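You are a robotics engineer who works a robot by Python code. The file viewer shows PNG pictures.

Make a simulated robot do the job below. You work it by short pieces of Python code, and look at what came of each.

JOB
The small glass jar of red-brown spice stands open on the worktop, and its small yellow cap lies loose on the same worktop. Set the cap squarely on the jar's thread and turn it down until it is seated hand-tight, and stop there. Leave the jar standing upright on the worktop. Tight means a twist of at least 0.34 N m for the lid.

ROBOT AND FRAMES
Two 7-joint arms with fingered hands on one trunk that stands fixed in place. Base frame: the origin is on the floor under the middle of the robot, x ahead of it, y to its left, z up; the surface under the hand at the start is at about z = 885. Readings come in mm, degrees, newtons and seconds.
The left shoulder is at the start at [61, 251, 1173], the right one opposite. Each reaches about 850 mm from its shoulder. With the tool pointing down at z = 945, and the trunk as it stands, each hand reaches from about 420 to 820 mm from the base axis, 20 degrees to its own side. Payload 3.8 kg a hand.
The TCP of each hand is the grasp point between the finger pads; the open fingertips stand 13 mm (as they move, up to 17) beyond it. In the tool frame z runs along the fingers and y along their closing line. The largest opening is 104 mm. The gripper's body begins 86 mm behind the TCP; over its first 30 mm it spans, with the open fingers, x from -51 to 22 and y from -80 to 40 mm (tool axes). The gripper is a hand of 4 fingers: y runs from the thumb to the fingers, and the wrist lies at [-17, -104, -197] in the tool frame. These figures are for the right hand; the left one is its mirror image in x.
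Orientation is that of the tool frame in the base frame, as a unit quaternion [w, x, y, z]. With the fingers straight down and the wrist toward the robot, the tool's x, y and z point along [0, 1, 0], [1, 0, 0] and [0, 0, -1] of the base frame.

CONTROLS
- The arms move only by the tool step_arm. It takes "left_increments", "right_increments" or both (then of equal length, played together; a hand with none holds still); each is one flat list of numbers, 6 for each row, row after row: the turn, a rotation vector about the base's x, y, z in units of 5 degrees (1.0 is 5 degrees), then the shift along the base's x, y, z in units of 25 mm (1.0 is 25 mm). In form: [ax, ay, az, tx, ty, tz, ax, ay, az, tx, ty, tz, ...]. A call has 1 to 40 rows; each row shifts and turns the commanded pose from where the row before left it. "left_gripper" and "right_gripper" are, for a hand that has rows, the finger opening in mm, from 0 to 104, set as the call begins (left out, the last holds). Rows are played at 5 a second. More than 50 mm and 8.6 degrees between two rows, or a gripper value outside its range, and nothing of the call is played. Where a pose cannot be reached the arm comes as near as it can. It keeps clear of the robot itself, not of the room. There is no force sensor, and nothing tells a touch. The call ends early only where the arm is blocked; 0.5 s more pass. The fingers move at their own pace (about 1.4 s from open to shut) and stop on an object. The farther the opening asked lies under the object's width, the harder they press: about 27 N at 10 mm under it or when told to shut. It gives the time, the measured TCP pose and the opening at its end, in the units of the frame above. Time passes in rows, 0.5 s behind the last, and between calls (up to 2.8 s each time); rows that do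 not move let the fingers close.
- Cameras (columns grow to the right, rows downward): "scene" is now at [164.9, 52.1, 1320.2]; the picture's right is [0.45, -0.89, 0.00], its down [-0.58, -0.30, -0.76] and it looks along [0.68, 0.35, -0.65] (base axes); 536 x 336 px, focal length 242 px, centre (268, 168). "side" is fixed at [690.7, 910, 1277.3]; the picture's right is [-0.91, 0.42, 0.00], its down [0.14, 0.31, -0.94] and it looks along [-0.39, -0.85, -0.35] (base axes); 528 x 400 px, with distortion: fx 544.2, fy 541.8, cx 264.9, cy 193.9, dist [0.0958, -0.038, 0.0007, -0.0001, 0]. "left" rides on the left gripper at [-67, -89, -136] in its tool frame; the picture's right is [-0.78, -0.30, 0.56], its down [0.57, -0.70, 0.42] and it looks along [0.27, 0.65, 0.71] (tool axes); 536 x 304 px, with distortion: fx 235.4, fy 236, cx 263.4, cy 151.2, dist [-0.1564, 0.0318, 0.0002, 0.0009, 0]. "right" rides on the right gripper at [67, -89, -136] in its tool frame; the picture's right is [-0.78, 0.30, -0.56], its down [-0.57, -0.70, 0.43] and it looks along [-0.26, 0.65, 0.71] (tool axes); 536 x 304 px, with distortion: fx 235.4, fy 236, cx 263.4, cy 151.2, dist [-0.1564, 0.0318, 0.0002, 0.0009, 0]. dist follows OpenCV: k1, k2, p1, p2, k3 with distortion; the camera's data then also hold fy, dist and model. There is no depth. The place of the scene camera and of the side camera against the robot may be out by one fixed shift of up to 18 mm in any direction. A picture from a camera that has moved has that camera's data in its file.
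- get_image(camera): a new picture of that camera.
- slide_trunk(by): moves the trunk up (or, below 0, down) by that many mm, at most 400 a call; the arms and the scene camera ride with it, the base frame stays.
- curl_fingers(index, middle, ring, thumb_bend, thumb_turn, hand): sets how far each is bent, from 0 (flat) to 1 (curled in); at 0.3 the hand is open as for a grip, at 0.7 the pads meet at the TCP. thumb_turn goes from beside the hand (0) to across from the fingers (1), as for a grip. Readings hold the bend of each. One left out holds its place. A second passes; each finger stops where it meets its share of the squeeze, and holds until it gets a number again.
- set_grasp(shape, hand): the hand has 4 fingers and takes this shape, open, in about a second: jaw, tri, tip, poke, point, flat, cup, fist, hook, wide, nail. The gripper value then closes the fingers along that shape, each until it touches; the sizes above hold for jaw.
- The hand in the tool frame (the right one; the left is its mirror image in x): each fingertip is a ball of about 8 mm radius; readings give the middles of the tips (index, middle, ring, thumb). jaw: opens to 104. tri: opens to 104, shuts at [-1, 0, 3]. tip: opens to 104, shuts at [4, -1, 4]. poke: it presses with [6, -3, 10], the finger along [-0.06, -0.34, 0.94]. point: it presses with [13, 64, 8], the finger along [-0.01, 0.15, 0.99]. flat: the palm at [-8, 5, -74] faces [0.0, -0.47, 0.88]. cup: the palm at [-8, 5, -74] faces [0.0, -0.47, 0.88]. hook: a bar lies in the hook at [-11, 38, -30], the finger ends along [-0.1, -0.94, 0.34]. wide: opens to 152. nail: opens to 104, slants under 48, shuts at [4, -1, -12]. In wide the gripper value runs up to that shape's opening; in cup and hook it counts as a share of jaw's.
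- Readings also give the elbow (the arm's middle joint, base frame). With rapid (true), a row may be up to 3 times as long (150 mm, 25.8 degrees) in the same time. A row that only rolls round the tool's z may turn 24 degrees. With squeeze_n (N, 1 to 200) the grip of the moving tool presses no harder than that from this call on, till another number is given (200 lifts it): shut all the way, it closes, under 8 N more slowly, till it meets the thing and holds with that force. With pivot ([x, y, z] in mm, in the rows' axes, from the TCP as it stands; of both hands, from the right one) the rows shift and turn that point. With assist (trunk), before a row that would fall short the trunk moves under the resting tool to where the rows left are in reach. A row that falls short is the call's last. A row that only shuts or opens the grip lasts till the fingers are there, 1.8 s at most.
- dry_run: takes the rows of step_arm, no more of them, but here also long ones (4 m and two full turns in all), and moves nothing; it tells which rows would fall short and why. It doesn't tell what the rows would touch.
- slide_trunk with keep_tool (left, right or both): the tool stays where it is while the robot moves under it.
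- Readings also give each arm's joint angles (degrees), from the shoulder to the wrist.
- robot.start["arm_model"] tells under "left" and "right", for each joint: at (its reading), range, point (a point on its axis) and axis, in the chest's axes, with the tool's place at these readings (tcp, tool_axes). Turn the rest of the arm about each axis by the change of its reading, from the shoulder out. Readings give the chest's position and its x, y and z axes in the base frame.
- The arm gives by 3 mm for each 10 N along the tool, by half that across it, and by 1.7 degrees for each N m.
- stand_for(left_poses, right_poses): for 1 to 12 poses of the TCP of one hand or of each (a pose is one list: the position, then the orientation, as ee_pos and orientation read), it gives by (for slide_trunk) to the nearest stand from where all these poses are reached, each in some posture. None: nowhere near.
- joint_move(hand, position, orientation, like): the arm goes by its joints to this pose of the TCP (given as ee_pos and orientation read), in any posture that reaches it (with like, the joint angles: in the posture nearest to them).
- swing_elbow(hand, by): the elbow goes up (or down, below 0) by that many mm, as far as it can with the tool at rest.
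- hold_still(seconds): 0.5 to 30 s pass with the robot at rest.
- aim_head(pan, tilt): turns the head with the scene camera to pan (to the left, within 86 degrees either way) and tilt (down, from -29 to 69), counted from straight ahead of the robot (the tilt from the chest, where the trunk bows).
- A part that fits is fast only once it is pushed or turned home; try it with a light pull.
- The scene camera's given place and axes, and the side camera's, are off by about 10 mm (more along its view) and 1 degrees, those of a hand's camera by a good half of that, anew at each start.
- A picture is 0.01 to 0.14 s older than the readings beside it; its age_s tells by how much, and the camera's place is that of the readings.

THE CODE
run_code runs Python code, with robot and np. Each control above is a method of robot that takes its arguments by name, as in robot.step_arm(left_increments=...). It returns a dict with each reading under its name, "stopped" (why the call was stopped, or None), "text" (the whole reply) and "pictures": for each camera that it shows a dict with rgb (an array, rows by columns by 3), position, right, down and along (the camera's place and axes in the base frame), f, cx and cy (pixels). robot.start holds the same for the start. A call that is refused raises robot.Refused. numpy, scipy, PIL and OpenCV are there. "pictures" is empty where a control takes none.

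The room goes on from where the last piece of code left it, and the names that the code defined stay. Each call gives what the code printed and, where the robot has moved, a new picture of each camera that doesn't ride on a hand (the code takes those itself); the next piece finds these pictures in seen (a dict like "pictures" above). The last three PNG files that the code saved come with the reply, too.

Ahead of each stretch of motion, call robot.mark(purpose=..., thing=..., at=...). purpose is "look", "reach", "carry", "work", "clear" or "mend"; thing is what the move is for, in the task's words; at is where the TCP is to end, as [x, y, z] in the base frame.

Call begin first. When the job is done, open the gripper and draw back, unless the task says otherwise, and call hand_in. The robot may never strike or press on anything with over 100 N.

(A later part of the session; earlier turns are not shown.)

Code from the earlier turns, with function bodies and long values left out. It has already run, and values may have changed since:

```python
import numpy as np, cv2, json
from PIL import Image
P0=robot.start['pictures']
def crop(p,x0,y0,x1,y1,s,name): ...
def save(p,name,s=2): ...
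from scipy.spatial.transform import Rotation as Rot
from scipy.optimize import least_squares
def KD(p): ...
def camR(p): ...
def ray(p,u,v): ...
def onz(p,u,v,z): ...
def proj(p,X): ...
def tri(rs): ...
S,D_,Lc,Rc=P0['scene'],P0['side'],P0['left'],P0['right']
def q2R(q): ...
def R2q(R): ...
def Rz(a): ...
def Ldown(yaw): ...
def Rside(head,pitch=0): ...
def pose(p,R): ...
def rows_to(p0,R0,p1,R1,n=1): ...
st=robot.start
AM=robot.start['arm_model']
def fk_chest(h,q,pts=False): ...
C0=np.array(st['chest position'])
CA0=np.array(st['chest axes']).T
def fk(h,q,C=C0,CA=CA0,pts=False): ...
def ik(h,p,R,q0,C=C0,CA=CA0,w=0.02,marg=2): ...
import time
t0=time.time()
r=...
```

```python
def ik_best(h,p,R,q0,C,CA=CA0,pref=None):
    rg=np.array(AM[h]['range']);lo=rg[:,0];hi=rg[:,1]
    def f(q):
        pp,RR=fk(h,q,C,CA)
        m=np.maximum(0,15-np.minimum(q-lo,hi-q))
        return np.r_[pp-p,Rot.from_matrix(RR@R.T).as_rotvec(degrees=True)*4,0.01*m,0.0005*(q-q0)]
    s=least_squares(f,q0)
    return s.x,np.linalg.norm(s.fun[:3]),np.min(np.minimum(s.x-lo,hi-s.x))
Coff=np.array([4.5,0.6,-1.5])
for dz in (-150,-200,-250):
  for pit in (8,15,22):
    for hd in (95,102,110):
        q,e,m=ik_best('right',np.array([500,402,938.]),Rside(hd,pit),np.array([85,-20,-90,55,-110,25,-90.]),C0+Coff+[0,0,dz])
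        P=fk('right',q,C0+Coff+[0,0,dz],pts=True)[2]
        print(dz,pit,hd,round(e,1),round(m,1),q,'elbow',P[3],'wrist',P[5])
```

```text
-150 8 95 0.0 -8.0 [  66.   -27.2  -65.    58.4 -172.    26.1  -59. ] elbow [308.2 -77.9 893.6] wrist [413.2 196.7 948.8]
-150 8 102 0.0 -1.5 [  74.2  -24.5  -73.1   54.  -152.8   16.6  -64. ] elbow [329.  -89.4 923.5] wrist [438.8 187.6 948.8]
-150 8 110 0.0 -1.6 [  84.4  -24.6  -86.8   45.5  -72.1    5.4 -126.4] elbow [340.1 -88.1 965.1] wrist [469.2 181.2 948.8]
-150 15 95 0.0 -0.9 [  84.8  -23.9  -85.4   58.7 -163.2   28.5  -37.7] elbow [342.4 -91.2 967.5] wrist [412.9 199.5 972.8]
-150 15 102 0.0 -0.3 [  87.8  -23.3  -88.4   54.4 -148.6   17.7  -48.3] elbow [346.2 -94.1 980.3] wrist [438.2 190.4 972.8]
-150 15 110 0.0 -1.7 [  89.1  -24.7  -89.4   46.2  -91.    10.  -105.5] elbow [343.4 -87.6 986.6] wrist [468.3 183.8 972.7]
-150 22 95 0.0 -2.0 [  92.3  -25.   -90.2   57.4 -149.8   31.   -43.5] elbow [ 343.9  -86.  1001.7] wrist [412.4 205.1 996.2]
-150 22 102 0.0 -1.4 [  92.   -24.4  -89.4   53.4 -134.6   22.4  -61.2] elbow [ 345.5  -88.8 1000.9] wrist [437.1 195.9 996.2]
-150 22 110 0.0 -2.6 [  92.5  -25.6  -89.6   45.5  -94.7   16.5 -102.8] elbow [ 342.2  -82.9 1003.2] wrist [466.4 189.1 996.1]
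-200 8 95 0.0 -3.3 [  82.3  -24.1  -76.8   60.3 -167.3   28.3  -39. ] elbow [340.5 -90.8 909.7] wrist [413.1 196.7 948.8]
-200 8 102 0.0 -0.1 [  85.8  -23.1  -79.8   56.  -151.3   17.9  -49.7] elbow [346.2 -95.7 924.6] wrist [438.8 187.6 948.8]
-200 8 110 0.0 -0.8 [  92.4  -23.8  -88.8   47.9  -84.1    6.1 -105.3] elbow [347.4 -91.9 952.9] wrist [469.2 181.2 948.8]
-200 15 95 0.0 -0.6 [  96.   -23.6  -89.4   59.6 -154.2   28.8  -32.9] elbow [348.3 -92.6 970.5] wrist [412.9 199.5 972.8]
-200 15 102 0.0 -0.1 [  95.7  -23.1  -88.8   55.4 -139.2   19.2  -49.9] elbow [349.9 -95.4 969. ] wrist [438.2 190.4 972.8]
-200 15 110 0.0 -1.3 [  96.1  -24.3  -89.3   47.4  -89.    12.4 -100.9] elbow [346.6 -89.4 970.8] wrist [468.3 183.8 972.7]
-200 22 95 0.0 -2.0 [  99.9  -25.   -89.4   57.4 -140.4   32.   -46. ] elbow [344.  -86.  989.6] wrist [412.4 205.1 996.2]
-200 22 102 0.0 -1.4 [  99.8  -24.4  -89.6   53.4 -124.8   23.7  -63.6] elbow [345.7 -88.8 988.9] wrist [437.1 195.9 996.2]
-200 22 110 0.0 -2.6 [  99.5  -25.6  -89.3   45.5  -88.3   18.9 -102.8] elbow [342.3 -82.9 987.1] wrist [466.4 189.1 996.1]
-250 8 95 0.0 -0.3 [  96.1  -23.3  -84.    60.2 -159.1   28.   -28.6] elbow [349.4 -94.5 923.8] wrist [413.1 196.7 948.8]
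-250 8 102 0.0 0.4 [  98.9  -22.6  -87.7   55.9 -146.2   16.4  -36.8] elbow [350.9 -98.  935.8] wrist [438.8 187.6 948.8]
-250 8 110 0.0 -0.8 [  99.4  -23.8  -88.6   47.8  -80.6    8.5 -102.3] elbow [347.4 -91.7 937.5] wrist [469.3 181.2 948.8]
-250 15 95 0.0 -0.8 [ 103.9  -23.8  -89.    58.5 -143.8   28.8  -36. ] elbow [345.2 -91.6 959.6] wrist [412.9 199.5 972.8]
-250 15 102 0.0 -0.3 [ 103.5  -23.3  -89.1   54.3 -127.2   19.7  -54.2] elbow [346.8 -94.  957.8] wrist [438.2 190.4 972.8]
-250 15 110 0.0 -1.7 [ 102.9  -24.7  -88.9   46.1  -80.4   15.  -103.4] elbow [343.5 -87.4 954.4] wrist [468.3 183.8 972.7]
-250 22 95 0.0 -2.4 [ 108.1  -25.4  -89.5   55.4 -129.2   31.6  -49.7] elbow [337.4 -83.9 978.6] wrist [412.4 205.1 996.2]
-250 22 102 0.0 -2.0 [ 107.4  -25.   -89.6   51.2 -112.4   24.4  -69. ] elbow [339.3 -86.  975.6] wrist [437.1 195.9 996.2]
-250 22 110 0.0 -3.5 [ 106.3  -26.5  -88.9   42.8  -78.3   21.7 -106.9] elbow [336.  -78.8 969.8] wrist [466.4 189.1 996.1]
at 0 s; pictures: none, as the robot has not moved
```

```python
for dz in (-150,-200,-250):
    print(dz)
    for name,p in (('jar',[500,402,992.]),('cap',[571,490,903.])):
        q=np.array(AM['left']['at']); res={}
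        for ys in (range(0,151,30),range(0,-181,-30)):
            q=np.array([40,50,60,90,85,-90,23.])
            for y in ys:
                q,e,m=ik_best('left',np.array(p),Ldown(y),q,C0+Coff+[0,0,dz])
                P=fk('left',q,C0+Coff+[0,0,dz],pts=True)[2]
                res[y]=(round(e,1),round(m,1),q.copy(),P[3])
        for y in sorted(res): print('  ',name,y,*res[y])
```

```text
-150
   jar -180 0.0 -11.6 [ 132.1   32.5 -135.7   53.6  134.4 -126.6 -168.8] [ 306.8  408.2 1169.8]
   jar -150 0.0 -7.7 [ 131.2   35.8 -136.5   48.3  148.2 -122.7 -141.4] [ 301.5  424.3 1160.4]
   jar -120 0.0 4.6 [ 133.2   45.3 -130.9   55.   151.9 -110.4 -110.7] [ 270.5  465.9 1151.7]
   jar -90 0.0 14.1 [ 116.5   60.8  -89.8   69.   130.2 -100.9  -70.9] [ 236.7  519.5 1084.6]
   jar -60 0.0 14.8 [  82.5   63.1  -37.3   84.9  103.6 -100.2  -34.2] [ 227.8  531.8 1005.6]
   jar -30 0.0 17.5 [ 71.2  64.3 -23.4  99.4  86.5 -97.5  -2.6] [212.8 537.7 982.1]
   jar 0 0.0 14.5 [  73.9   66.1  -28.7  109.6   71.9 -100.5   29.9] [207.8 541.3 990.5]
   jar 30 0.0 14.3 [ 112.5   69.7  -77.7  113.1   70.2 -100.7   66.5] [ 196.5  544.8 1066.1]
   jar 60 0.0 14.6 [ 147.    56.8 -123.8  108.7   81.1 -100.4  100.2] [ 202.7  508.8 1163.3]
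   jar 90 0.0 9.7 [ 149.4   43.2 -135.4   97.8   95.4 -105.3  124.9] [ 231.5  457.9 1208. ]
   jar 120 0.0 2.4 [ 145.    34.8 -139.7   83.   109.9 -112.6  144.9] [ 263.8  420.7 1213.7]
   jar 150 0.0 -4.3 [ 139.8   30.1 -143.5   67.1  125.1 -119.3  164.4] [ 290.1  398.7 1202.3]
   cap -180 17.9 -28.9 [ 102.    24.4  -66.4   10.9   52.4 -131.5 -200.9] [ 367.2  360.6 1063.6]
   cap -150 27.4 -19.0 [  99.4   26.1  -19.6   10.9   24.5 -134.  -170.1] [ 357.   385.  1065.1]
   cap -120 22.1 -11.7 [ 100.1   32.2  -35.1   10.9   59.1 -126.7 -135.2] [ 344.7  409.6 1064.2]
   cap -90 3.8 0.8 [ 101.9   37.6  -60.7   10.9   94.1 -114.2 -107.3] [ 333.6  428.4 1062.2]
   cap -60 0.0 14.6 [  80.8   53.6  -36.1   52.7   90.8 -100.4  -62. ] [269.4 501.4 989.5]
   cap -30 0.0 15.0 [  61.1   48.9   -5.    75.1   65.1 -100.   -30. ] [256.6 493.7 922.1]
   cap 0 0.0 15.4 [ 54.3  47.4  -1.5  89.7  47.5 -99.6   0.8] [247.4 489.1 896.8]
   cap 30 0.0 14.8 [  59.3   55.5  -20.6   95.7   41.  -100.2   38.8] [234.4 512.1 928.3]
   cap 60 0.0 14.2 [  96.2   62.7  -76.1   92.3   52.8 -100.8   81.4] [ 238.6  525.5 1028.3]
   cap 90 0.0 14.6 [ 124.4   50.  -120.6   80.1   75.  -100.4  112.7] [ 271.9  483.1 1115. ]
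   cap 120 0.0 9.7 [ 124.8   36.5 -134.3   60.1   95.3 -105.3  130.3] [ 313.6  427.2 1132.8]
   cap 150 0.0 -2.7 [ 113.2   25.1 -135.8   26.1  107.4 -117.7  138.6] [ 358.9  370.4 1088.5]
-200
   jar -180 0.0 -19.1 [ 133.6   28.6 -135.4   44.4  133.8 -134.1 -172.9] [ 310.7  388.7 1132.2]
   jar -150 0.0 -16.3 [ 132.1   31.1 -136.6   37.6  149.4 -131.3 -143.3] [ 309.8  401.6 1121.7]
   jar -120 0.0 -3.0 [ 134.7   41.1 -129.4   46.1  153.4 -118.  -109.8] [ 278.7  447.1 1117. ]
   jar -90 0.0 13.8 [ 134.9   55.1 -113.8   62.   142.5 -101.2  -75.5] [ 234.1  501.1 1091.2]
   jar -60 0.0 14.8 [ 101.6   63.3  -55.3   78.9  110.  -100.2  -34.4] [ 229.2  529.5 1003.4]
   jar -30 0.0 17.4 [ 90.9  65.9 -40.5  93.7  92.3 -97.6  -2.1] [215.7 538.8 979.6]
   jar 0 0.0 14.1 [  94.3   67.   -45.4  103.9   77.8 -100.9   30.1] [211.2 540.8 987.1]
   jar 30 0.0 14.4 [ 130.5   66.5  -91.7  107.3   76.8 -100.6   64.4] [ 194.1  536.3 1058.1]
   jar 60 0.0 14.7 [ 155.    52.2 -128.2  103.    87.  -100.3   95.4] [ 192.9  492.9 1146.3]
   jar 90 0.0 7.6 [ 154.3   39.7 -136.8   92.1   98.9 -107.4  119. ] [ 221.8  442.7 1181.2]
   jar 120 0.0 -1.1 [ 149.    31.3 -141.3   76.9  112.  -116.1  138.9] [ 256.2  404.2 1184.1]
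   jar 150 0.0 -10.4 [ 142.    27.2 -143.4   59.9  125.  -125.4  159.4] [ 287.9  384.1 1165.9]
   cap -180 23.2 -29.7 [ 107.6   24.3  -75.3   10.9   59.1 -134.4 -201.7] [ 363.2  358.7 1038.9]
   cap -150 33.0 -22.1 [ 104.8   26.7  -31.4   10.9   35.5 -137.1 -168.4] [ 353.1  383.2 1040.1]
   cap -120 27.4 -14.7 [ 105.5   32.1  -38.9   10.9   62.  -129.7 -132.8] [ 340.7  407.8 1039.3]
   cap -90 8.6 -2.5 [ 107.2   37.   -58.3   10.9   90.4 -117.5 -104.5] [ 329.7  426.4 1038. ]
   cap -60 0.0 14.5 [  94.9   54.5  -52.7   47.9   99.1 -100.5  -61.5] [271.7 501.2 984.2]
   cap -30 0.0 14.9 [  72.1   53.2  -16.3   71.7   71.6 -100.1  -27.1] [259.  505.4 915.3]
   cap 0 0.0 14.8 [  65.    52.8  -11.8   86.5   54.4 -100.2    4.4] [250.8 505.5 892.5]
   cap 30 0.0 14.7 [  74.8   60.3  -35.2   92.6   49.5 -100.3   41.6] [236.4 523.9 930. ]
   cap 60 0.0 14.3 [ 112.6   61.3  -90.    89.2   60.  -100.7   80.4] [ 238.4  521.  1022. ]
   cap 90 0.0 14.7 [ 133.4   46.3 -128.1   76.8   81.4 -100.3  109. ] [ 267.1  469.4 1101.3]
   cap 120 0.0 6.2 [ 129.    34.2 -135.8   55.9   96.9 -108.8  125.5] [ 310.7  416.3 1104. ]
   cap 150 1.6 -8.7 [ 112.4   19.7 -133.2   10.9  100.6 -123.7  127.4] [ 369.2  340.7 1038. ]
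-250
   jar -180 0.0 -34.0 [ 125.    13.8   30.7   -5.5  -50.5 -149.  -201.6] [ 324.3  343.9 1092.3]
   jar -150 2.1 -31.5 [ 126.8   21.2 -134.    10.9  143.5 -146.5 -152.8] [ 341.   349.3 1060.1]
   jar -120 0.0 -13.5 [ 133.7   34.3 -126.6   30.4  153.5 -128.5 -110.6] [ 298.1  414.2 1077.2]
   jar -90 0.0 8.9 [ 142.    47.8 -123.7   52.1  150.4 -106.1  -78.5] [ 240.7  474.7 1078. ]
   jar -60 0.0 14.7 [ 120.9   60.8  -75.2   71.   117.2 -100.3  -36.5] [ 227.5  519.8 1004.3]
   jar -30 0.0 16.5 [109.9  64.4 -57.   86.4  97.2 -98.5  -3. ] [218.5 532.4 975. ]
   jar 0 0.0 13.8 [ 113.8   65.3  -61.8   96.8   83.1 -101.2   28.9] [212.1 534.2 982.5]
   jar 30 0.0 14.6 [ 143.5   61.8 -101.5  100.1   82.7 -100.4   61.2] [ 190.1  522.9 1047.9]
   jar 60 0.0 11.7 [ 157.7   48.7 -126.5   95.8   90.  -103.3   89.8] [ 190.7  479.  1115.5]
   jar 90 0.0 4.8 [ 157.4   36.  -137.2   84.7  101.1 -110.2  112.4] [ 215.7  425.6 1149.7]
   jar 120 0.0 -5.1 [ 151.5   27.3 -142.7   68.8  112.9 -120.1  131.6] [ 252.5  384.5 1149.9]
   jar 150 0.0 -17.0 [ 142.7   23.2 -143.5   49.5  123.1 -132.   151.9] [ 291.2  363.5 1124.6]
   cap -180 30.9 -33.5 [ 110.6   23.   -54.3   10.9   34.7 -139.  -205.5] [ 357.5  356.  1013.6]
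   cap -150 41.3 -24.8 [ 110.2   26.7  -39.8   10.9   42.8 -139.8 -167.1] [ 347.4  380.4 1014.5]
   cap -120 35.4 -16.2 [ 111.7   32.5  -54.    10.9   76.2 -131.2 -129.9] [ 335.   405.2 1013.9]
   cap -90 15.9 -3.4 [ 114.2   37.   -75.2   10.9  104.9 -118.4 -101.9] [ 324.   423.6 1013.2]
   cap -60 0.0 14.2 [ 110.9   52.3  -73.9   39.5  109.9 -100.8  -63.7] [275.5 490.1 984.6]
   cap -30 0.0 14.9 [  85.9   55.5  -29.8   66.3   77.5 -100.1  -25.9] [261.3 509.6 911.4]
   cap 0 0.0 14.6 [  78.7   56.3  -24.4   81.8   60.6 -100.4    6.3] [253.5 513.7 889.8]
   cap 30 0.0 14.7 [  92.3   61.8  -50.8   88.    56.5 -100.3   42.2] [238.3 525.7 928.1]
   cap 60 0.0 14.4 [ 125.8   58.2 -100.9   84.5   66.4 -100.6   78. ] [ 237.3  510.9 1012.3]
   cap 90 0.0 13.7 [ 139.4   42.3 -132.5   71.7   86.2 -101.3  104. ] [ 263.5  453.  1080. ]
   cap 120 0.0 2.6 [ 131.9   30.8 -136.9   49.1   97.6 -112.4  119.2] [ 311.1  400.3 1071. ]
   cap 150 8.7 -10.9 [ 117.5   18.9 -139.    10.9  103.6 -125.9  124.8] [ 363.3  338.2 1013.4]
at 0 s; pictures: none, as the robot has not moved
```

```python
for z in (1170,1070,970,870,770):
    out=[]
    for x in range(820,1021,20):
        r=robot.stand_for(right_poses=[pose([x,-250,z],Rside(28,0))]); out.append((x,r['by']))
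    print(z,out)
# margins for jar grasp
for pit in (8,15):
  for hd in (98,103,108):
    out=[]
    for y in range(390,441,5):
        r=robot.stand_for(right_poses=[pose([500,y,938],Rside(hd,pit))]); out.append((y,r['by']))
    print(pit,hd,out)
```

```text
1170 [(820, -200.0), (840, -200.0), (860, -200.0), (880, -200.0), (900, -200.0), (920, -200.0), (940, None), (960, None), (980, None), (1000, None), (1020, None)]
1070 [(820, -200.0), (840, -200.0), (860, -300.0), (880, -300.0), (900, -300.0), (920, -300.0), (940, -300.0), (960, -300.0), (980, None), (1000, None), (1020, None)]
970 [(820, -200.0), (840, -200.0), (860, -200.0), (880, -300.0), (900, -300.0), (920, -300.0), (940, -300.0), (960, -300.0), (980, -300.0), (1000, None), (1020, None)]
870 [(820, -200.0), (840, -200.0), (860, -300.0), (880, -300.0), (900, -300.0), (920, -300.0), (940, -300.0), (960, -300.0), (980, -300.0), (1000, None), (1020, None)]
770 [(820, -300.0), (840, -300.0), (860, -300.0), (880, -300.0), (900, -300.0), (920, -300.0), (940, -300.0), (960, -300.0), (980, -300.0), (1000, None), (1020, None)]
8 98 [(390, -300.0), (395, -300.0), (400, -300.0), (405, -300.0), (410, -300.0), (415, None), (420, None), (425, None), (430, None), (435, None), (440, None)]
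8 103 [(390, -300.0), (395, -300.0), (400, -300.0), (405, -300.0), (410, -300.0), (415, -300.0), (420, -300.0), (425, None), (430, None), (435, None), (440, None)]
8 108 [(390, -300.0), (395, -300.0), (400, -300.0), (405, -300.0), (410, -300.0), (415, -300.0), (420, -300.0), (425, None), (430, None), (435, None), (440, None)]
15 98 [(390, -300.0), (395, -300.0), (400, -300.0), (405, -300.0), (410, -300.0), (415, None), (420, None), (425, None), (430, None), (435, None), (440, None)]
15 103 [(390, -300.0), (395, -300.0), (400, -300.0), (405, -300.0), (410, -300.0), (415, -300.0), (420, None), (425, None), (430, None), (435, None), (440, None)]
15 108 [(390, -300.0), (395, -300.0), (400, -300.0), (405, -300.0), (410, -300.0), (415, -300.0), (420, -300.0), (425, None), (430, None), (435, None), (440, None)]
at 0 s; pictures: scene, side
```

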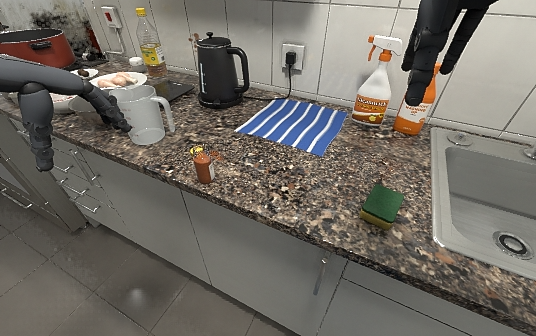

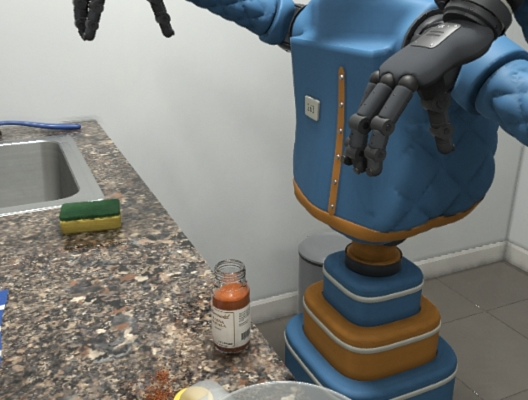

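```python
from scipy.spatial.transform import Slerp
def smooth(n):
    # trapezoid-like progress
    v=np.minimum(np.minimum(np.arange(1,n+1),np.arange(n,0,-1)),3.0); v=v/v.sum()
    return np.r_[0,np.cumsum(v)]
def poses_to_rows(Ps,Rs):
    out=[]
    for i in range(1,len(Ps)):
        out+=list(Rot.from_matrix(Rs[i]@Rs[i-1].T).as_rotvec(degrees=True)/5)+list((np.array(Ps[i])-np.array(Ps[i-1]))/25)
    return [float(a) for a in out]
def path(p0,R0,p1,R1,n,ctrl=None):
    s=smooth(n); sl=Slerp([0,1],Rot.from_matrix([R0,R1]))
    p0=np.array(p0,float);p1=np.array(p1,float)
    pts=[p0]+([np.array(c,float) for c in ctrl] if ctrl is not None else [])+[p1]
    def bez(t):
        a=list(pts)
        while len(a)>1: a=[(1-t)*a[i]+t*a[i+1] for i in range(len(a)-1)]
        return a[0]
    Ps=[bez(t) for t in s]; Rs=[sl(min(1,max(0,t))).as_matrix() for t in s]
    return poses_to_rows(Ps,Rs)
def chk(rows):
    a=np.array(rows).reshape(-1,6); return np.linalg.norm(a[:,:3],axis=1).max()*5,np.linalg.norm(a[:,3:],axis=1).max()*25
cmd={'left':(np.array(st['left_ee_pos']),q2R(st['left_orientation'])),'right':(np.array(st['right_ee_pos']),q2R(st['right_orientation']))}
Lt=(np.array([568,490,1030.]),Ldown(0)); Rt=(np.array([522,275,1185.]),Rside(105,10))
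lr=path(*cmd['left'],*Lt,14,ctrl=[[480,480,1100]]); rr=path(*cmd['right'],*Rt,14)
print(chk(lr),chk(rr))
print(robot.dry_run(left_increments=lr,right_increments=rr)['text'])
print(proj(D_,Lc['position']),proj(S,Lc['position']),proj(D_,[[215,469,1299]]))
crop(D_,320,0,528,200,5,'a.png')
```

```text
(np.float64(0.009550735671441213), np.float64(25.70412462173047)) (np.float64(6.769193443600306), np.float64(19.82244448990985))
every row is in reach
left fingertips at the last pose, as now bent (base frame): [[626.0, 477.0, 1029.0], [627.0, 500.0, 1028.0], [627.0, 524.0, 1032.0], [507.0, 489.0, 1031.0]]
right fingertips at the last pose, as now bent (base frame): [[575.0, 294.0, 1196.0], [577.0, 292.0, 1173.0], [578.0, 284.0, 1150.0], [461.0, 260.0, 1185.0]]
[[437.2  25.8]] [[-34.4  82. ]] [[517.1 -34.9]]
at 0 s; pictures: scene, side, a.png
```

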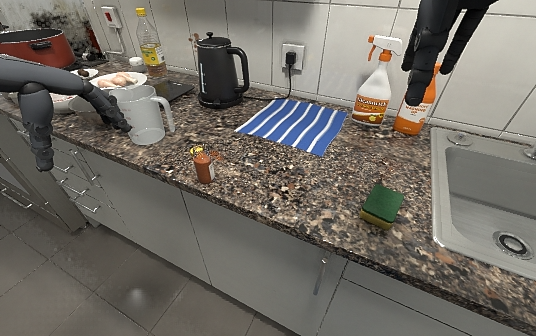

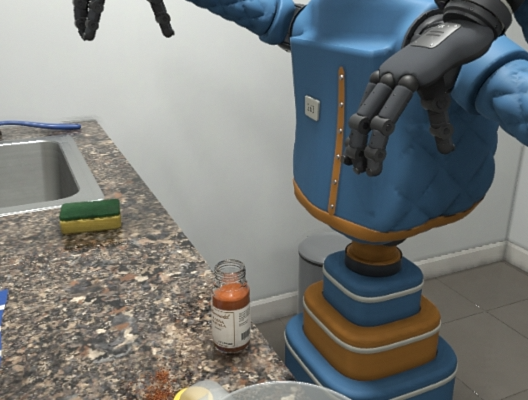

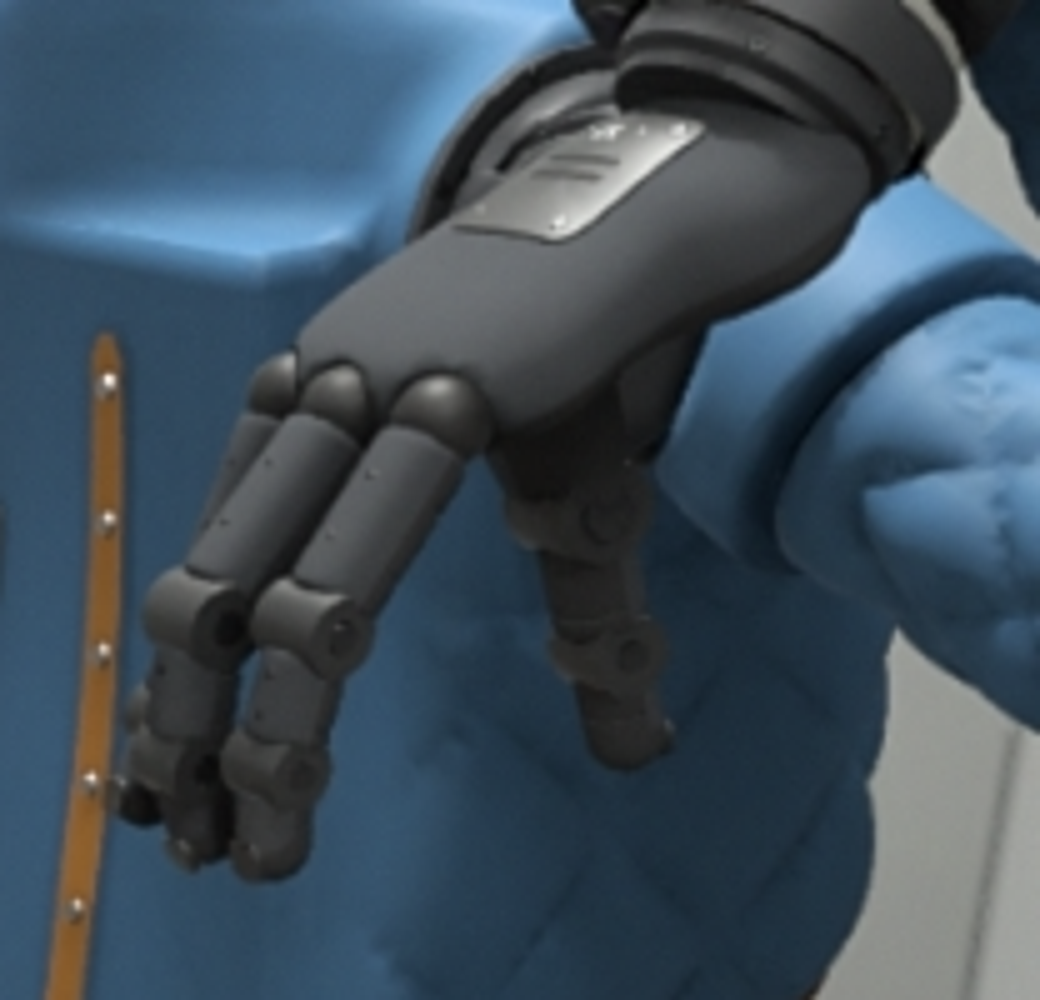

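```python
LOG=[]
def show(r):
    for k in ('t','stopped','left_ee_pos','left_orientation','left_opening','left_bend','left_fingertips','left_joint angles','left_elbow','right_ee_pos','right_orientation','right_opening','right_bend','right_fingertips','right_joint angles','right_elbow','chest position','chest axes'):
        if k in r: print(k,r[k])
def snap(r,cams=('left','right','scene','side')):
    d={'r':r}
    for c in cams: d[c]=robot.get_image(camera=c)['pictures'][c]
    LOG.append(d); return d
LOG.append({'r':st,**P0})
robot.mark(purpose='reach',thing='yellow cap',at=[571,490,903])
r=robot.set_grasp(shape='tri',hand='left')
r=robot.step_arm(left_increments=lr,right_increments=rr,left_gripper=70,right_gripper=90)
cmd['left']=Lt;cmd['right']=Rt
show(r); d=snap(r)
save(d['left'],'a.png',3); save(d['right'],'b.png',3)
```

```text
t 5.0
stopped None
left_ee_pos [567.9, 490.3, 1032.5]
left_orientation [-0.001, 0.708, 0.706, 0.0]
left_opening 71.0
left_bend [0.43, 0.43, 0.95, 0.42, 0.99]
left_fingertips [[-10.8, 43.1, 3.8], [10.7, 43.3, 4.3], [29.8, -6.8, -54.1], [0.3, -42.4, 2.8]]
left_joint angles [-31.4, 112.4, 31.7, 91.3, 96.5, -45.9, 17.9]
left_elbow [162.9, 545.2, 1265.1]
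right_ee_pos [519.6, 274.7, 1184.8]
right_orientation [-0.511, 0.468, 0.606, 0.391]
right_opening 90.6
right_bend [0.36, 0.35, 0.35, 0.34, 0.98]
right_fingertips [[11.4, 52.3, 3.7], [-11.4, 52.3, 3.7], [-33.4, 53.3, -0.1], [0.1, -54.1, 3.6]]
right_joint angles [83.6, -1.5, -67.7, 81.7, -127.7, 29.5, -76.2]
right_elbow [380.6, -214.2, 1115.5]
chest position [45.2, 2.0, 1174.4]
chest axes [[0.9935, -0.0002, -0.1137], [0.0, 1.0, -0.0018], [0.1137, 0.0018, 0.9935]]
at 5 s; pictures: scene, side, a.png, b.png
```

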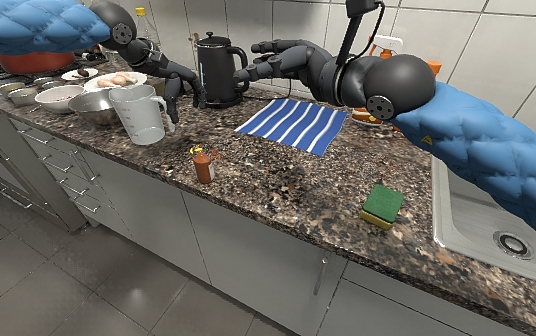

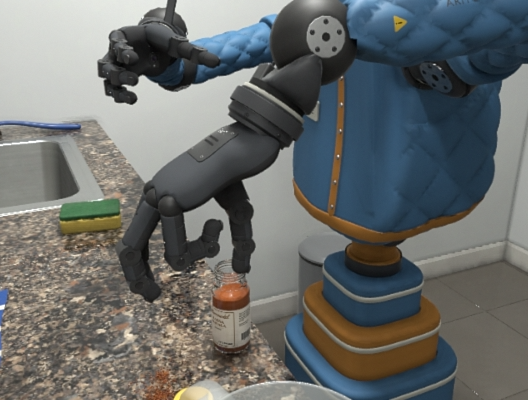

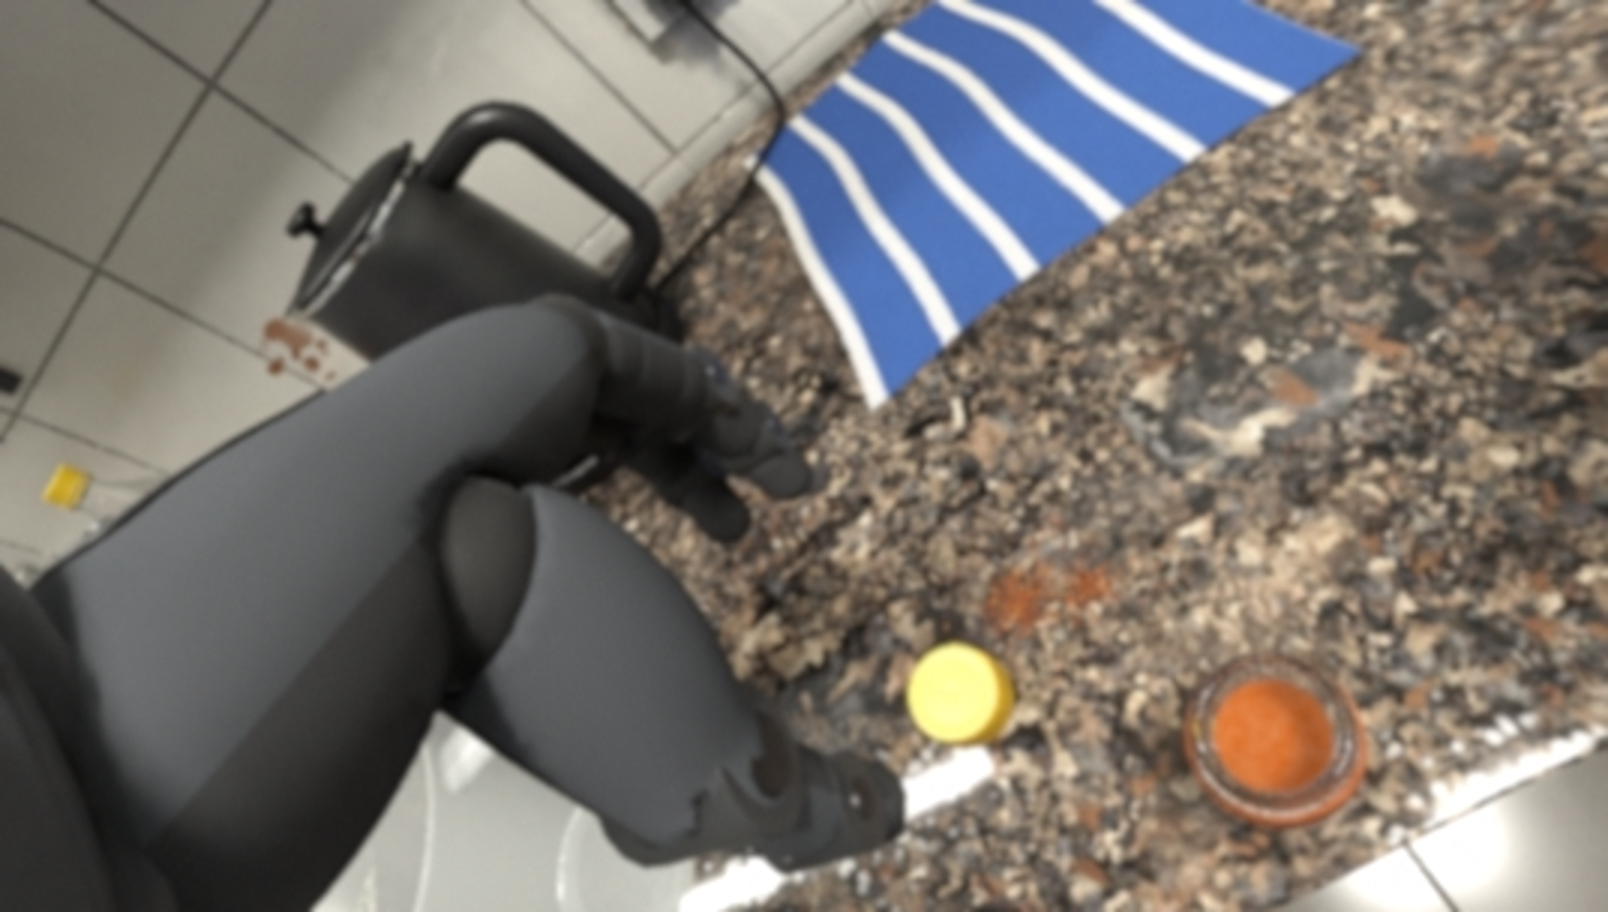

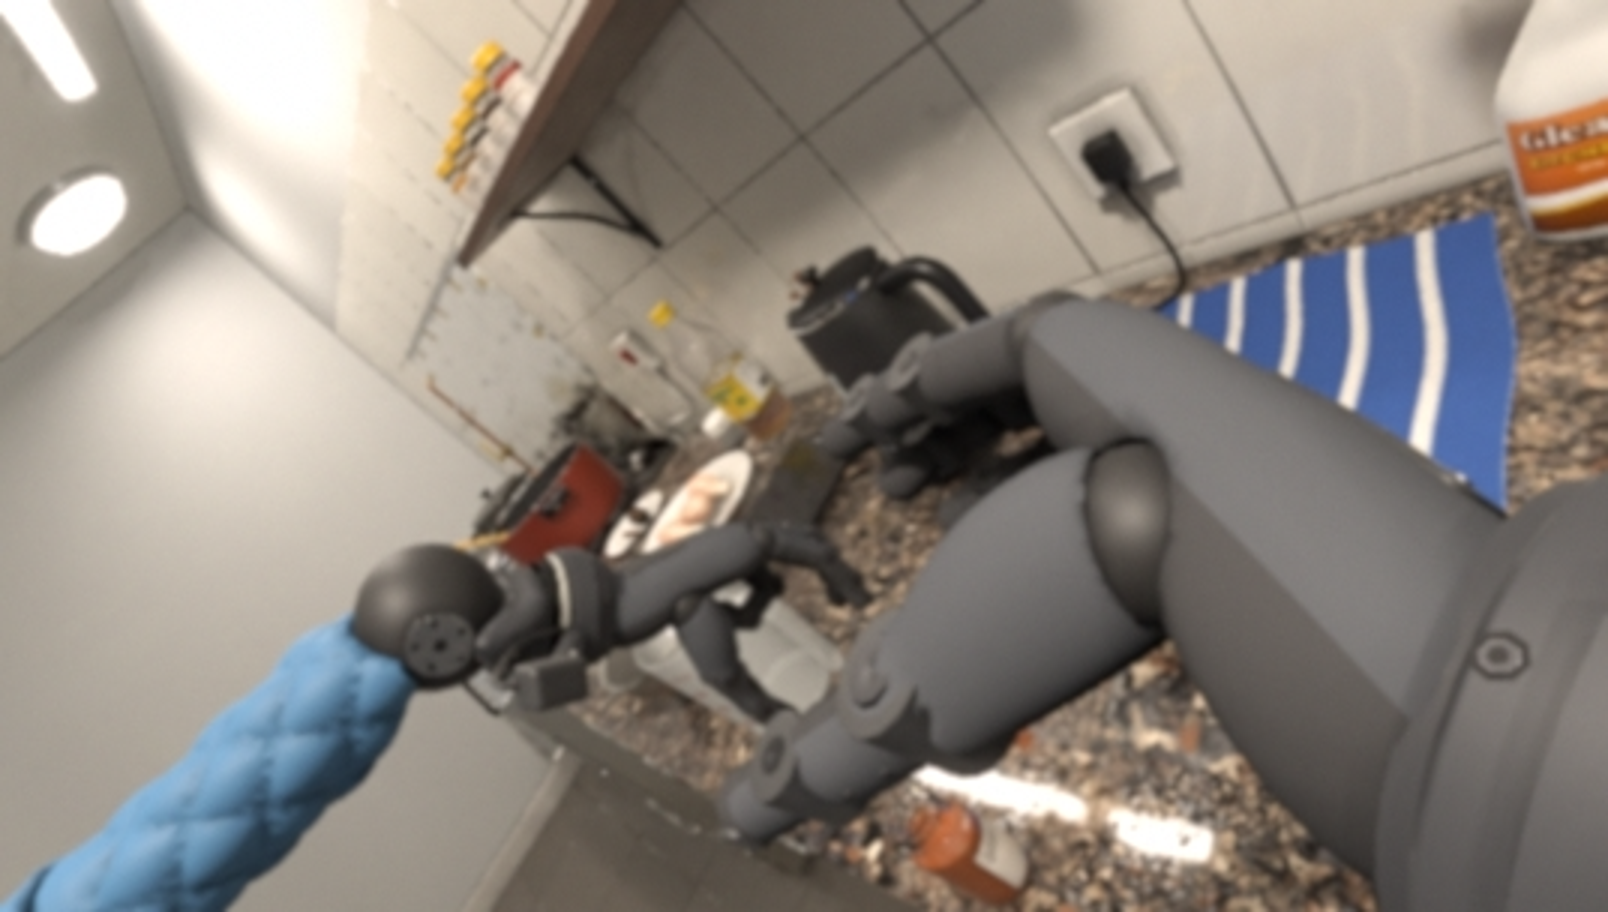

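```python
X0,X1,Y0,Y1=440,800,0,680
def ortho(p,z=885,res=1.0):
    xs=np.arange(X0,X1,res);ys=np.arange(Y0,Y1,res)
    XX,YY=np.meshgrid(xs,ys,indexing='ij')
    W=np.stack([XX.ravel(),YY.ravel(),np.full(XX.size,z)],1)
    Xc=(W-np.array(p['position']))@camR(p)
    K,D=KD(p)
    x=Xc[:,0]/Xc[:,2];y=Xc[:,1]/Xc[:,2];r2=x*x+y*y
    k=1+D[0]*r2+D[1]*r2*r2
    xd=x*k+2*D[2]*x*y+D[3]*(r2+2*x*x);yd=y*k+D[2]*(r2+2*y*y)+2*D[3]*x*y
    u=K[0,0]*xd+K[0,2];v=K[1,1]*yd+K[1,2]
    bad=(Xc[:,2]<10)|(r2>3.2)
    u[bad]=-10;v[bad]=-10
    u=u.reshape(XX.shape).astype(np.float32);v=v.reshape(XX.shape).astype(np.float32)
    h,w=p['rgb'].shape[:2]
    m=(u>1)&(v>1)&(u<w-2)&(v<h-2)
    return cv2.remap(p['rgb'],u,v,cv2.INTER_CUBIC),m
ims=[ortho(LOG[0]['scene'])[0],ortho(LOG[0]['side'])[0],ortho(LOG[0]['left'])[0],ortho(LOG[1]['left'])[0],ortho(LOG[0]['right'])[0],ortho(LOG[1]['right'])[0]]
Image.fromarray(np.vstack([np.hstack(ims[i:i+2]) for i in (0,2,4)])).save('a.png')
p=LOG[1]['left']
crop(p,290,190,480,290,8,'b.png')
```

```text
at 5 s; pictures: a.png, b.png
```

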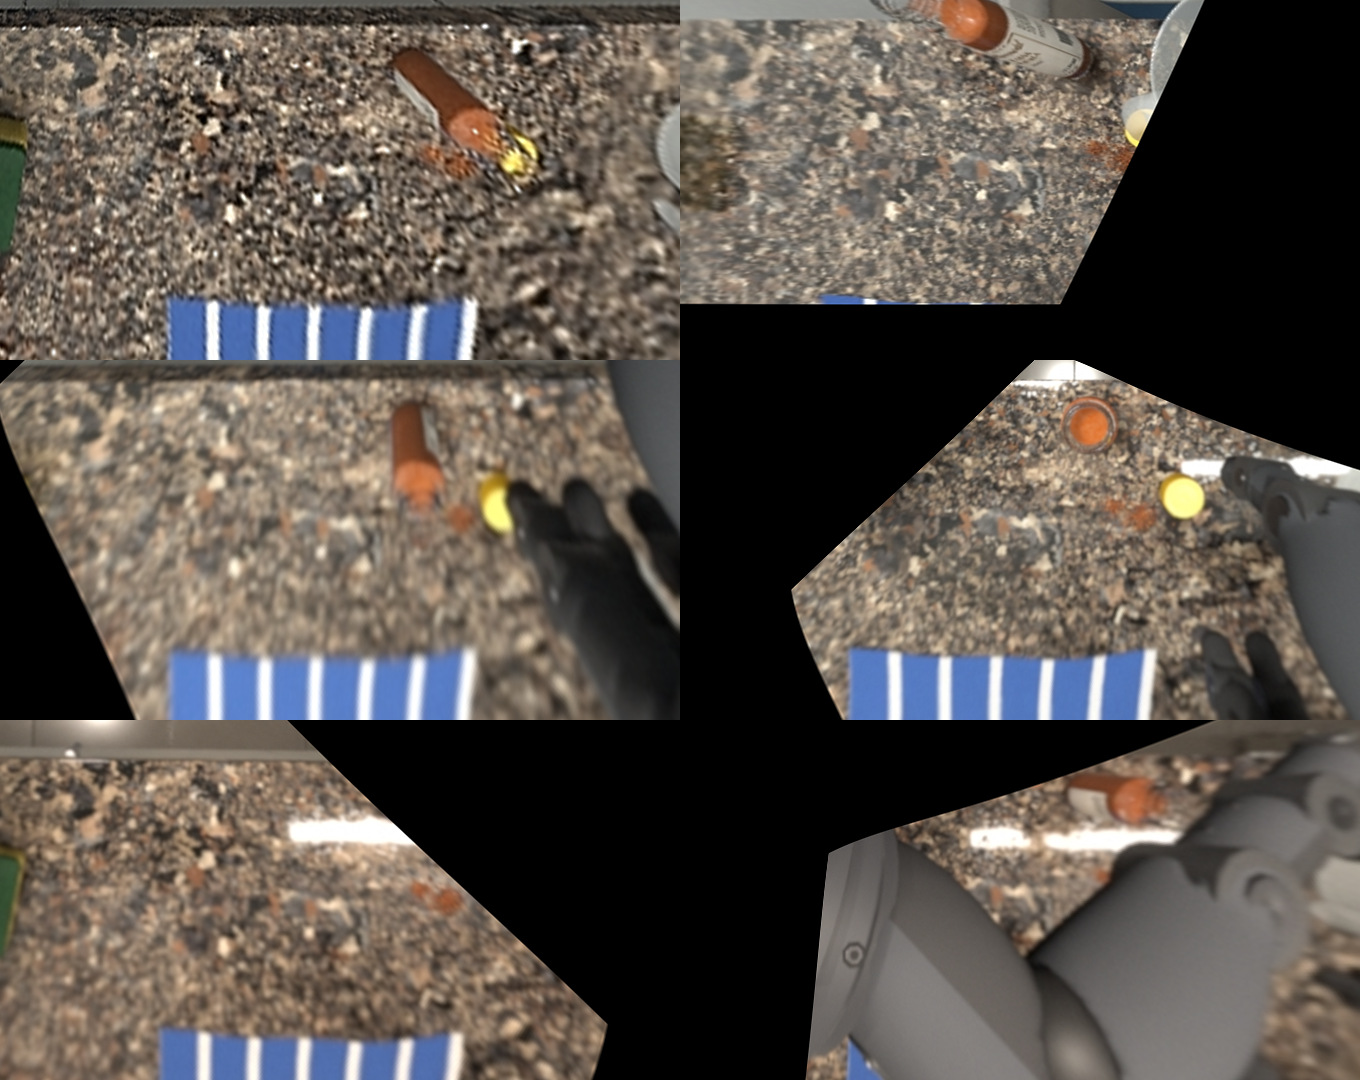

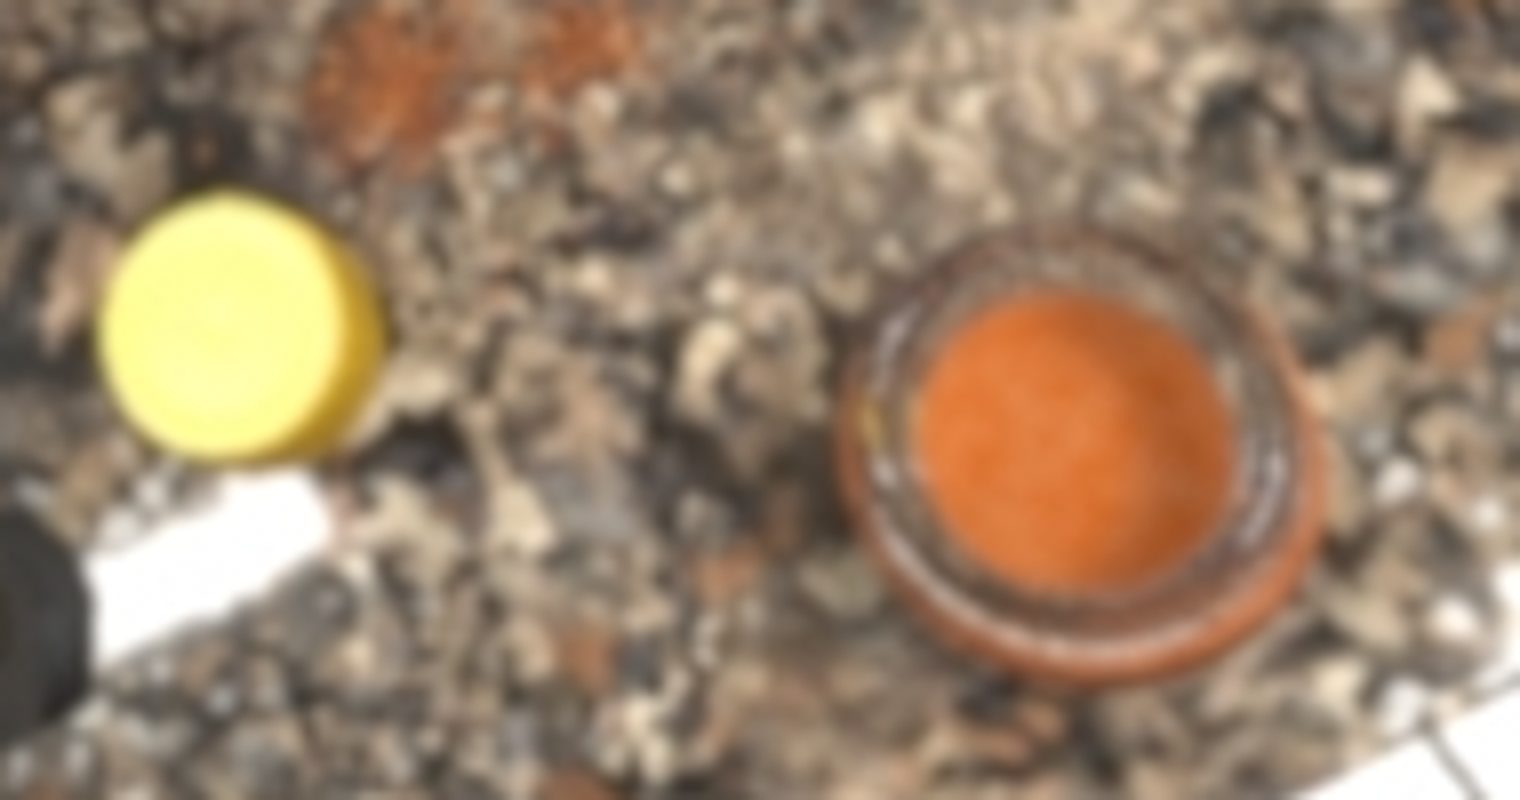

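```python
CAMS=['left','right','scene','side']
CAL={c:np.zeros(6) for c in CAMS}; VN={}; ZT=885.0
def corr(p,x):
    R=camR(p); q=dict(p)
    q['position']=np.array(p['position'],float)+R@x[:3]
    R2=R@Rot.from_rotvec(np.radians(x[3:6])).as_matrix()
    q['right'],q['down'],q['along']=R2.T
    return q
def V(i,c,own=True):
    i=i%len(LOG)
    return corr(LOG[i][c],CAL[c]+(VN.get((i,c),0) if own else 0))
def prep(im):
    g=cv2.cvtColor(im,cv2.COLOR_RGB2GRAY).astype(np.float32)
    return cv2.GaussianBlur(g,(0,0),1.6)-cv2.GaussianBlur(g,(0,0),8)
def matches(a,b,srch=22,half=18,step=20,thr=0.68):
    pa,pb=V(*a),V(*b)
    A,ma=ortho(pa,ZT);B,mb=ortho(pb,ZT);ga,gb=prep(A),prep(B)
    out=[]
    for i in range(half+srch+5,A.shape[0]-half-srch,step):
        if X0+i-half<468 or X0+i+half>725: continue
        for j in range(half+srch,A.shape[1]-half-srch,step):
            if not ma[i-half:i+half+1,j-half:j+half+1].all() or not mb[i-half:i+half+1,j-half:j+half+1].all(): continue
            t=ga[i-half:i+half+1,j-half:j+half+1]
            if t.std()<5 or (A[i-half:i+half+1,j-half:j+half+1].min(2)>245).mean()>0.01: continue
            s=cv2.matchTemplate(gb[i-half-srch:i+half+srch+1,j-half-srch:j+half+srch+1],t,cv2.TM_CCOEFF_NORMED)
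            k=np.unravel_index(s.argmax(),s.shape)
            if s[k]<thr or min(k)==0 or max(k)==2*srch: continue
            di=0.5*(s[k[0]-1,k[1]]-s[k[0]+1,k[1]])/(s[k[0]-1,k[1]]-2*s[k]+s[k[0]+1,k[1]])
            dj=0.5*(s[k[0],k[1]-1]-s[k[0],k[1]+1])/(s[k[0],k[1]-1]-2*s[k]+s[k[0],k[1]+1])
            Wa=[X0+i,Y0+j,ZT];Wb=[X0+i+k[0]-srch+di,Y0+j+k[1]-srch+dj,ZT]
            out.append(np.r_[proj(pa,Wa)[0],proj(pb,Wb)[0]])
    return np.array(out).reshape(-1,4)
def norm_dirs(p,uv):
    K,D=KD(p)
    xy=cv2.undistortPointsIter(uv.reshape(-1,1,2).astype(float),K,D,None,None,(3,100,1e-9))[:,0]
    return np.c_[xy,np.ones(len(xy))]
def BA(views,srch=22,thr=0.68,vn=(0.4,0.08),zprior=(885,4),extra=None,pairs=None,verbose=True):
    global ZT
    M=[]
    for ia,a in enumerate(views):
        for b in views[ia+1:]:
            if pairs is not None and not pairs(a,b): continue
            m=matches(a,b,srch=srch,thr=thr)
            if len(m)>=4: M.append((a,b,norm_dirs(LOG[a[0]][a[1]],m[:,:2]),norm_dirs(LOG[b[0]][b[1]],m[:,2:])))
    base={v:(np.array(LOG[v[0]][v[1]]['position'],float),camR(LOG[v[0]][v[1]])) for v in views}
    sig={'left':[3.5]*3+[0.4]*3,'right':[3.5]*3+[0.4]*3,'scene':[10]*3+[0.8]*3,'side':[10]*3+[0.8]*3}
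    sv=np.array([vn[0]]*3+[vn[1]]*3)
    def unpack(x):
        cal={c:x[6*i:6*i+6] for i,c in enumerate(CAMS)}; z=x[24]
        vv={v:(x[25+6*i:31+6*i]) for i,v in enumerate(views)}
        return cal,z,vv
    def res(x,det=False):
        cal,z,vv=unpack(x); PO={}
        for v in views:
            o,R=base[v];d=cal[v[1]]+vv[v]
            PO[v]=(o+R@d[:3],R@Rot.from_rotvec(np.radians(d[3:])).as_matrix())
        out=[];dd=[]
        for a,b,da,db in M:
            W=[]
            for v,dn in((a,da),(b,db)):
                o,R=PO[v];dw=dn@R.T;W.append(o[:2]+dw[:,:2]*((z-o[2])/dw[:,2])[:,None])
            e=W[0]-W[1]; dd.append((a,b,len(e),np.median(np.linalg.norm(e,axis=1))))
            n=np.linalg.norm(e,axis=1,keepdims=True)/0.7
            out.append((e/0.7*np.sqrt(np.log1p(n*n)/np.maximum(n*n,1e-12))).ravel()*min(1,np.sqrt(30/len(e))))
        if det: return dd
        for c in CAMS: out.append(cal[c]/np.array(sig[c]))
        for v in views: out.append(vv[v]/sv*(10 if v[1]=='side' else 1))
        out.append([(z-zprior[0])/zprior[1]])
        if extra is not None: out.append(extra(cal,z,PO))
        return np.concatenate(out)
    x0=np.r_[np.concatenate([CAL[c] for c in CAMS]),ZT,np.concatenate([VN.get(v,np.zeros(6)) for v in views])]
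    s=least_squares(res,x0,method='lm')
    cal,z,vv=unpack(s.x); CAL.update({c:cal[c].copy() for c in CAMS}); ZT=float(z); VN.update({v:vv[v].copy() for v in views})
    sd=np.sqrt(np.diag(np.linalg.inv(s.jac.T@s.jac)))
    if verbose:
        with np.printoptions(precision=2):
            for i,c in enumerate(CAMS): print(c,CAL[c],'+-',sd[6*i:6*i+6])
            print('ZT',round(ZT,2),'+-',round(sd[24],2))
            for v in views: print(v,VN[v])
        print([(a,b,n,round(e,2)) for a,b,n,e in res(s.x,True)])
views=[(1,'left'),(0,'left'),(0,'right'),(0,'scene'),(0,'side'),(1,'right')]
BA(views,verbose=False); BA(views,srch=6,thr=0.62)
```

```text
left [ 0.58 -4.62  4.16 -0.12 -0.51  0.23] +- [1.39 1.8  1.58 0.1  0.1  0.09]
right [-5.56  0.11 -8.2  -0.05 -1.13 -0.38] +- [1.04 1.99 1.32 0.09 0.11 0.09]
scene [-12.36   1.19  11.51   0.17   0.51   0.08] +- [1.34 1.93 1.74 0.1  0.12 0.1 ]
side [-3.23  4.48  2.75 -0.7   0.41  0.08] +- [2.29 1.24 2.52 0.04 0.09 0.05]
ZT 885.3 +- 1.35
(1, 'left') [-0.21 -0.14 -0.07  0.   -0.03 -0.05]
(0, 'left') [ 0.22  0.08  0.13 -0.01  0.01  0.06]
(0, 'right') [-0.08  0.07 -0.08 -0.02 -0.05 -0.03]
(0, 'scene') [-0.02  0.    0.02  0.    0.01  0.  ]
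(0, 'side') [-0.  0.  0. -0.  0.  0.]
(1, 'right') [ 0.   -0.07 -0.03  0.01  0.01  0.02]
[((1, 'left'), (0, 'left'), 113, np.float64(0.17)), ((1, 'left'), (0, 'right'), 97, np.float64(0.1)), ((1, 'left'), (0, 'scene'), 130, np.float64(0.19)), ((1, 'left'), (0, 'side'), 94, np.float64(0.08)), ((1, 'left'), (1, 'right'), 26, np.float64(0.3)), ((0, 'left'), (0, 'right'), 180, np.float64(0.13)), ((0, 'left'), (0, 'scene'), 230, np.float64(0.22)), ((0, 'left'), (0, 'side'), 175, np.float64(0.21)), ((0, 'left'), (1, 'right'), 33, np.float64(0.41)), ((0, 'right'), (0, 'scene'), 217, np.float64(0.18)), ((0, 'right'), (0, 'side'), 190, np.float64(0.15)), ((0, 'right'), (1, 'right'), 24, np.float64(0.29)), ((0, 'scene'), (0, 'side'), 211, np.float64(0.14)), ((0, 'scene'), (1, 'right'), 27, np.float64(0.22)), ((0, 'side'), (1, 'right'), 26, np.float64(0.33))]
at 5 s; pictures: none, as the robot has not moved
```

```python
from scipy.ndimage import map_coordinates
def circ(c,r,z,n=90,R=None):
    a=np.linspace(0,2*np.pi,n,endpoint=False)
    P=np.c_[r*np.cos(a),r*np.sin(a),np.zeros(n)]
    if R is not None: P=P@R.T
    return P+np.array([c[0],c[1],z])
def overlay(p,box,s,curves,pts=(),gain=1.0):
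    x0,y0,x1,y1=box
    im=np.array(Image.fromarray(p['rgb']).crop(box).resize(((x1-x0)*s,(y1-y0)*s),Image.BICUBIC))
    if gain!=1: im=(255*(im/255.)**(1/gain)).astype(np.uint8)
    im=np.ascontiguousarray(im)
    for W,col in curves:
        uv=(proj(p,W)+0.5-[x0,y0])*s-0.5
        for u in uv: cv2.circle(im,(int(round(u[0])),int(round(u[1]))),1,col,-1)
    for W,col in pts:
        u=(proj(p,W)[0]+0.5-[x0,y0])*s-0.5
        cv2.drawMarker(im,(int(round(u[0])),int(round(u[1]))),col,cv2.MARKER_CROSS,12,1)
    return im
def around(p,W,hw,hh):
    u=proj(p,W)[0]; return (int(u[0]-hw),int(u[1]-hh),int(u[0]+hw),int(u[1]+hh))
def yellow(p):
    a=p['rgb'].astype(float); return np.minimum(a[...,0],a[...,1])-a[...,2]
def edge_pts(img,c,r0,r1,n=72,lev=None):
    out=[]
    for a in np.linspace(0,2*np.pi,n,endpoint=False):
        t=np.arange(r0,r1,0.1);u=c[0]+t*np.cos(a);v=c[1]+t*np.sin(a)
        f=map_coordinates(img,[v,u],order=3,mode='nearest');g=np.gradient(f);k=g.argmin();out.append((u[k],v[k],a,g[k]))
    return np.array(out)
p=V(1,'left')
g=p['rgb'][...,1].astype(float)
E=edge_pts(g,(317.5,230.5),11,21)
def fitc(xy):
    s=least_squares(lambda x:np.linalg.norm(xy-x[:2],axis=1)-x[2],np.r_[xy.mean(0),20],loss='soft_l1',f_scale=0.2); return s.x,np.median(abs(s.fun))
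for z in (897,900,903):
    W=np.array([onz(p,u,v,z) for u,v in E[:,:2]]); print(z,fitc(W[:,:2]))
cap=fitc(np.array([onz(p,u,v,901) for u,v in E[:,:2]])[:,:2])[0]
ims=[]
for v,hw,s in (((1,'left'),25,12),((0,'left'),15,20),((0,'side'),25,12),((0,'scene'),15,20)):
    p=V(*v); ims.append(overlay(p,around(p,[cap[0],cap[1],895],hw,hw),s,[(circ(cap,cap[2],901),(255,0,0)),(circ(cap,cap[2],ZT),(0,0,255))]))
Image.fromarray(np.vstack([np.hstack(ims[:2]),np.hstack(ims[2:])])).save('a.png')
m=tri([ray(V(1,'left'),290+1070/8-0.5,190+440/8-0.5),ray(V(0,'side'),130+601/6-0.5,240+158/6-0.5)]);print('mouth',m)
jar=m[0]
ims=[]
for v,hw,s in (((1,'left'),50,6),((0,'left'),30,10),((0,'side'),60,5),((1,'right'),30,10)):
    p=V(*v); ims.append(overlay(p,around(p,[jar[0],jar[1],940],hw,hw),s,[(circ(jar,17,jar[2]),(255,0,0)),(circ(jar,21.5,ZT),(0,0,255)),(circ(jar,21.5,955),(0,255,0))]))
Image.fromarray(np.vstack([np.hstack(ims[:2]),np.hstack(ims[2:])])).save('b.png')
```

```text
897 (array([580.1, 500.9,  19.3]), np.float64(0.16431061641700673))
900 (array([579.1, 500. ,  19.1]), np.float64(0.16225063851268473))
903 (array([578.1, 499.1,  18.9]), np.float64(0.160192065843896))
mouth (array([504.1, 413.1, 985.4]), [np.float64(0.8281673748273105), np.float64(0.8281673748272909)])
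at 5 s; pictures: a.png, b.png
```

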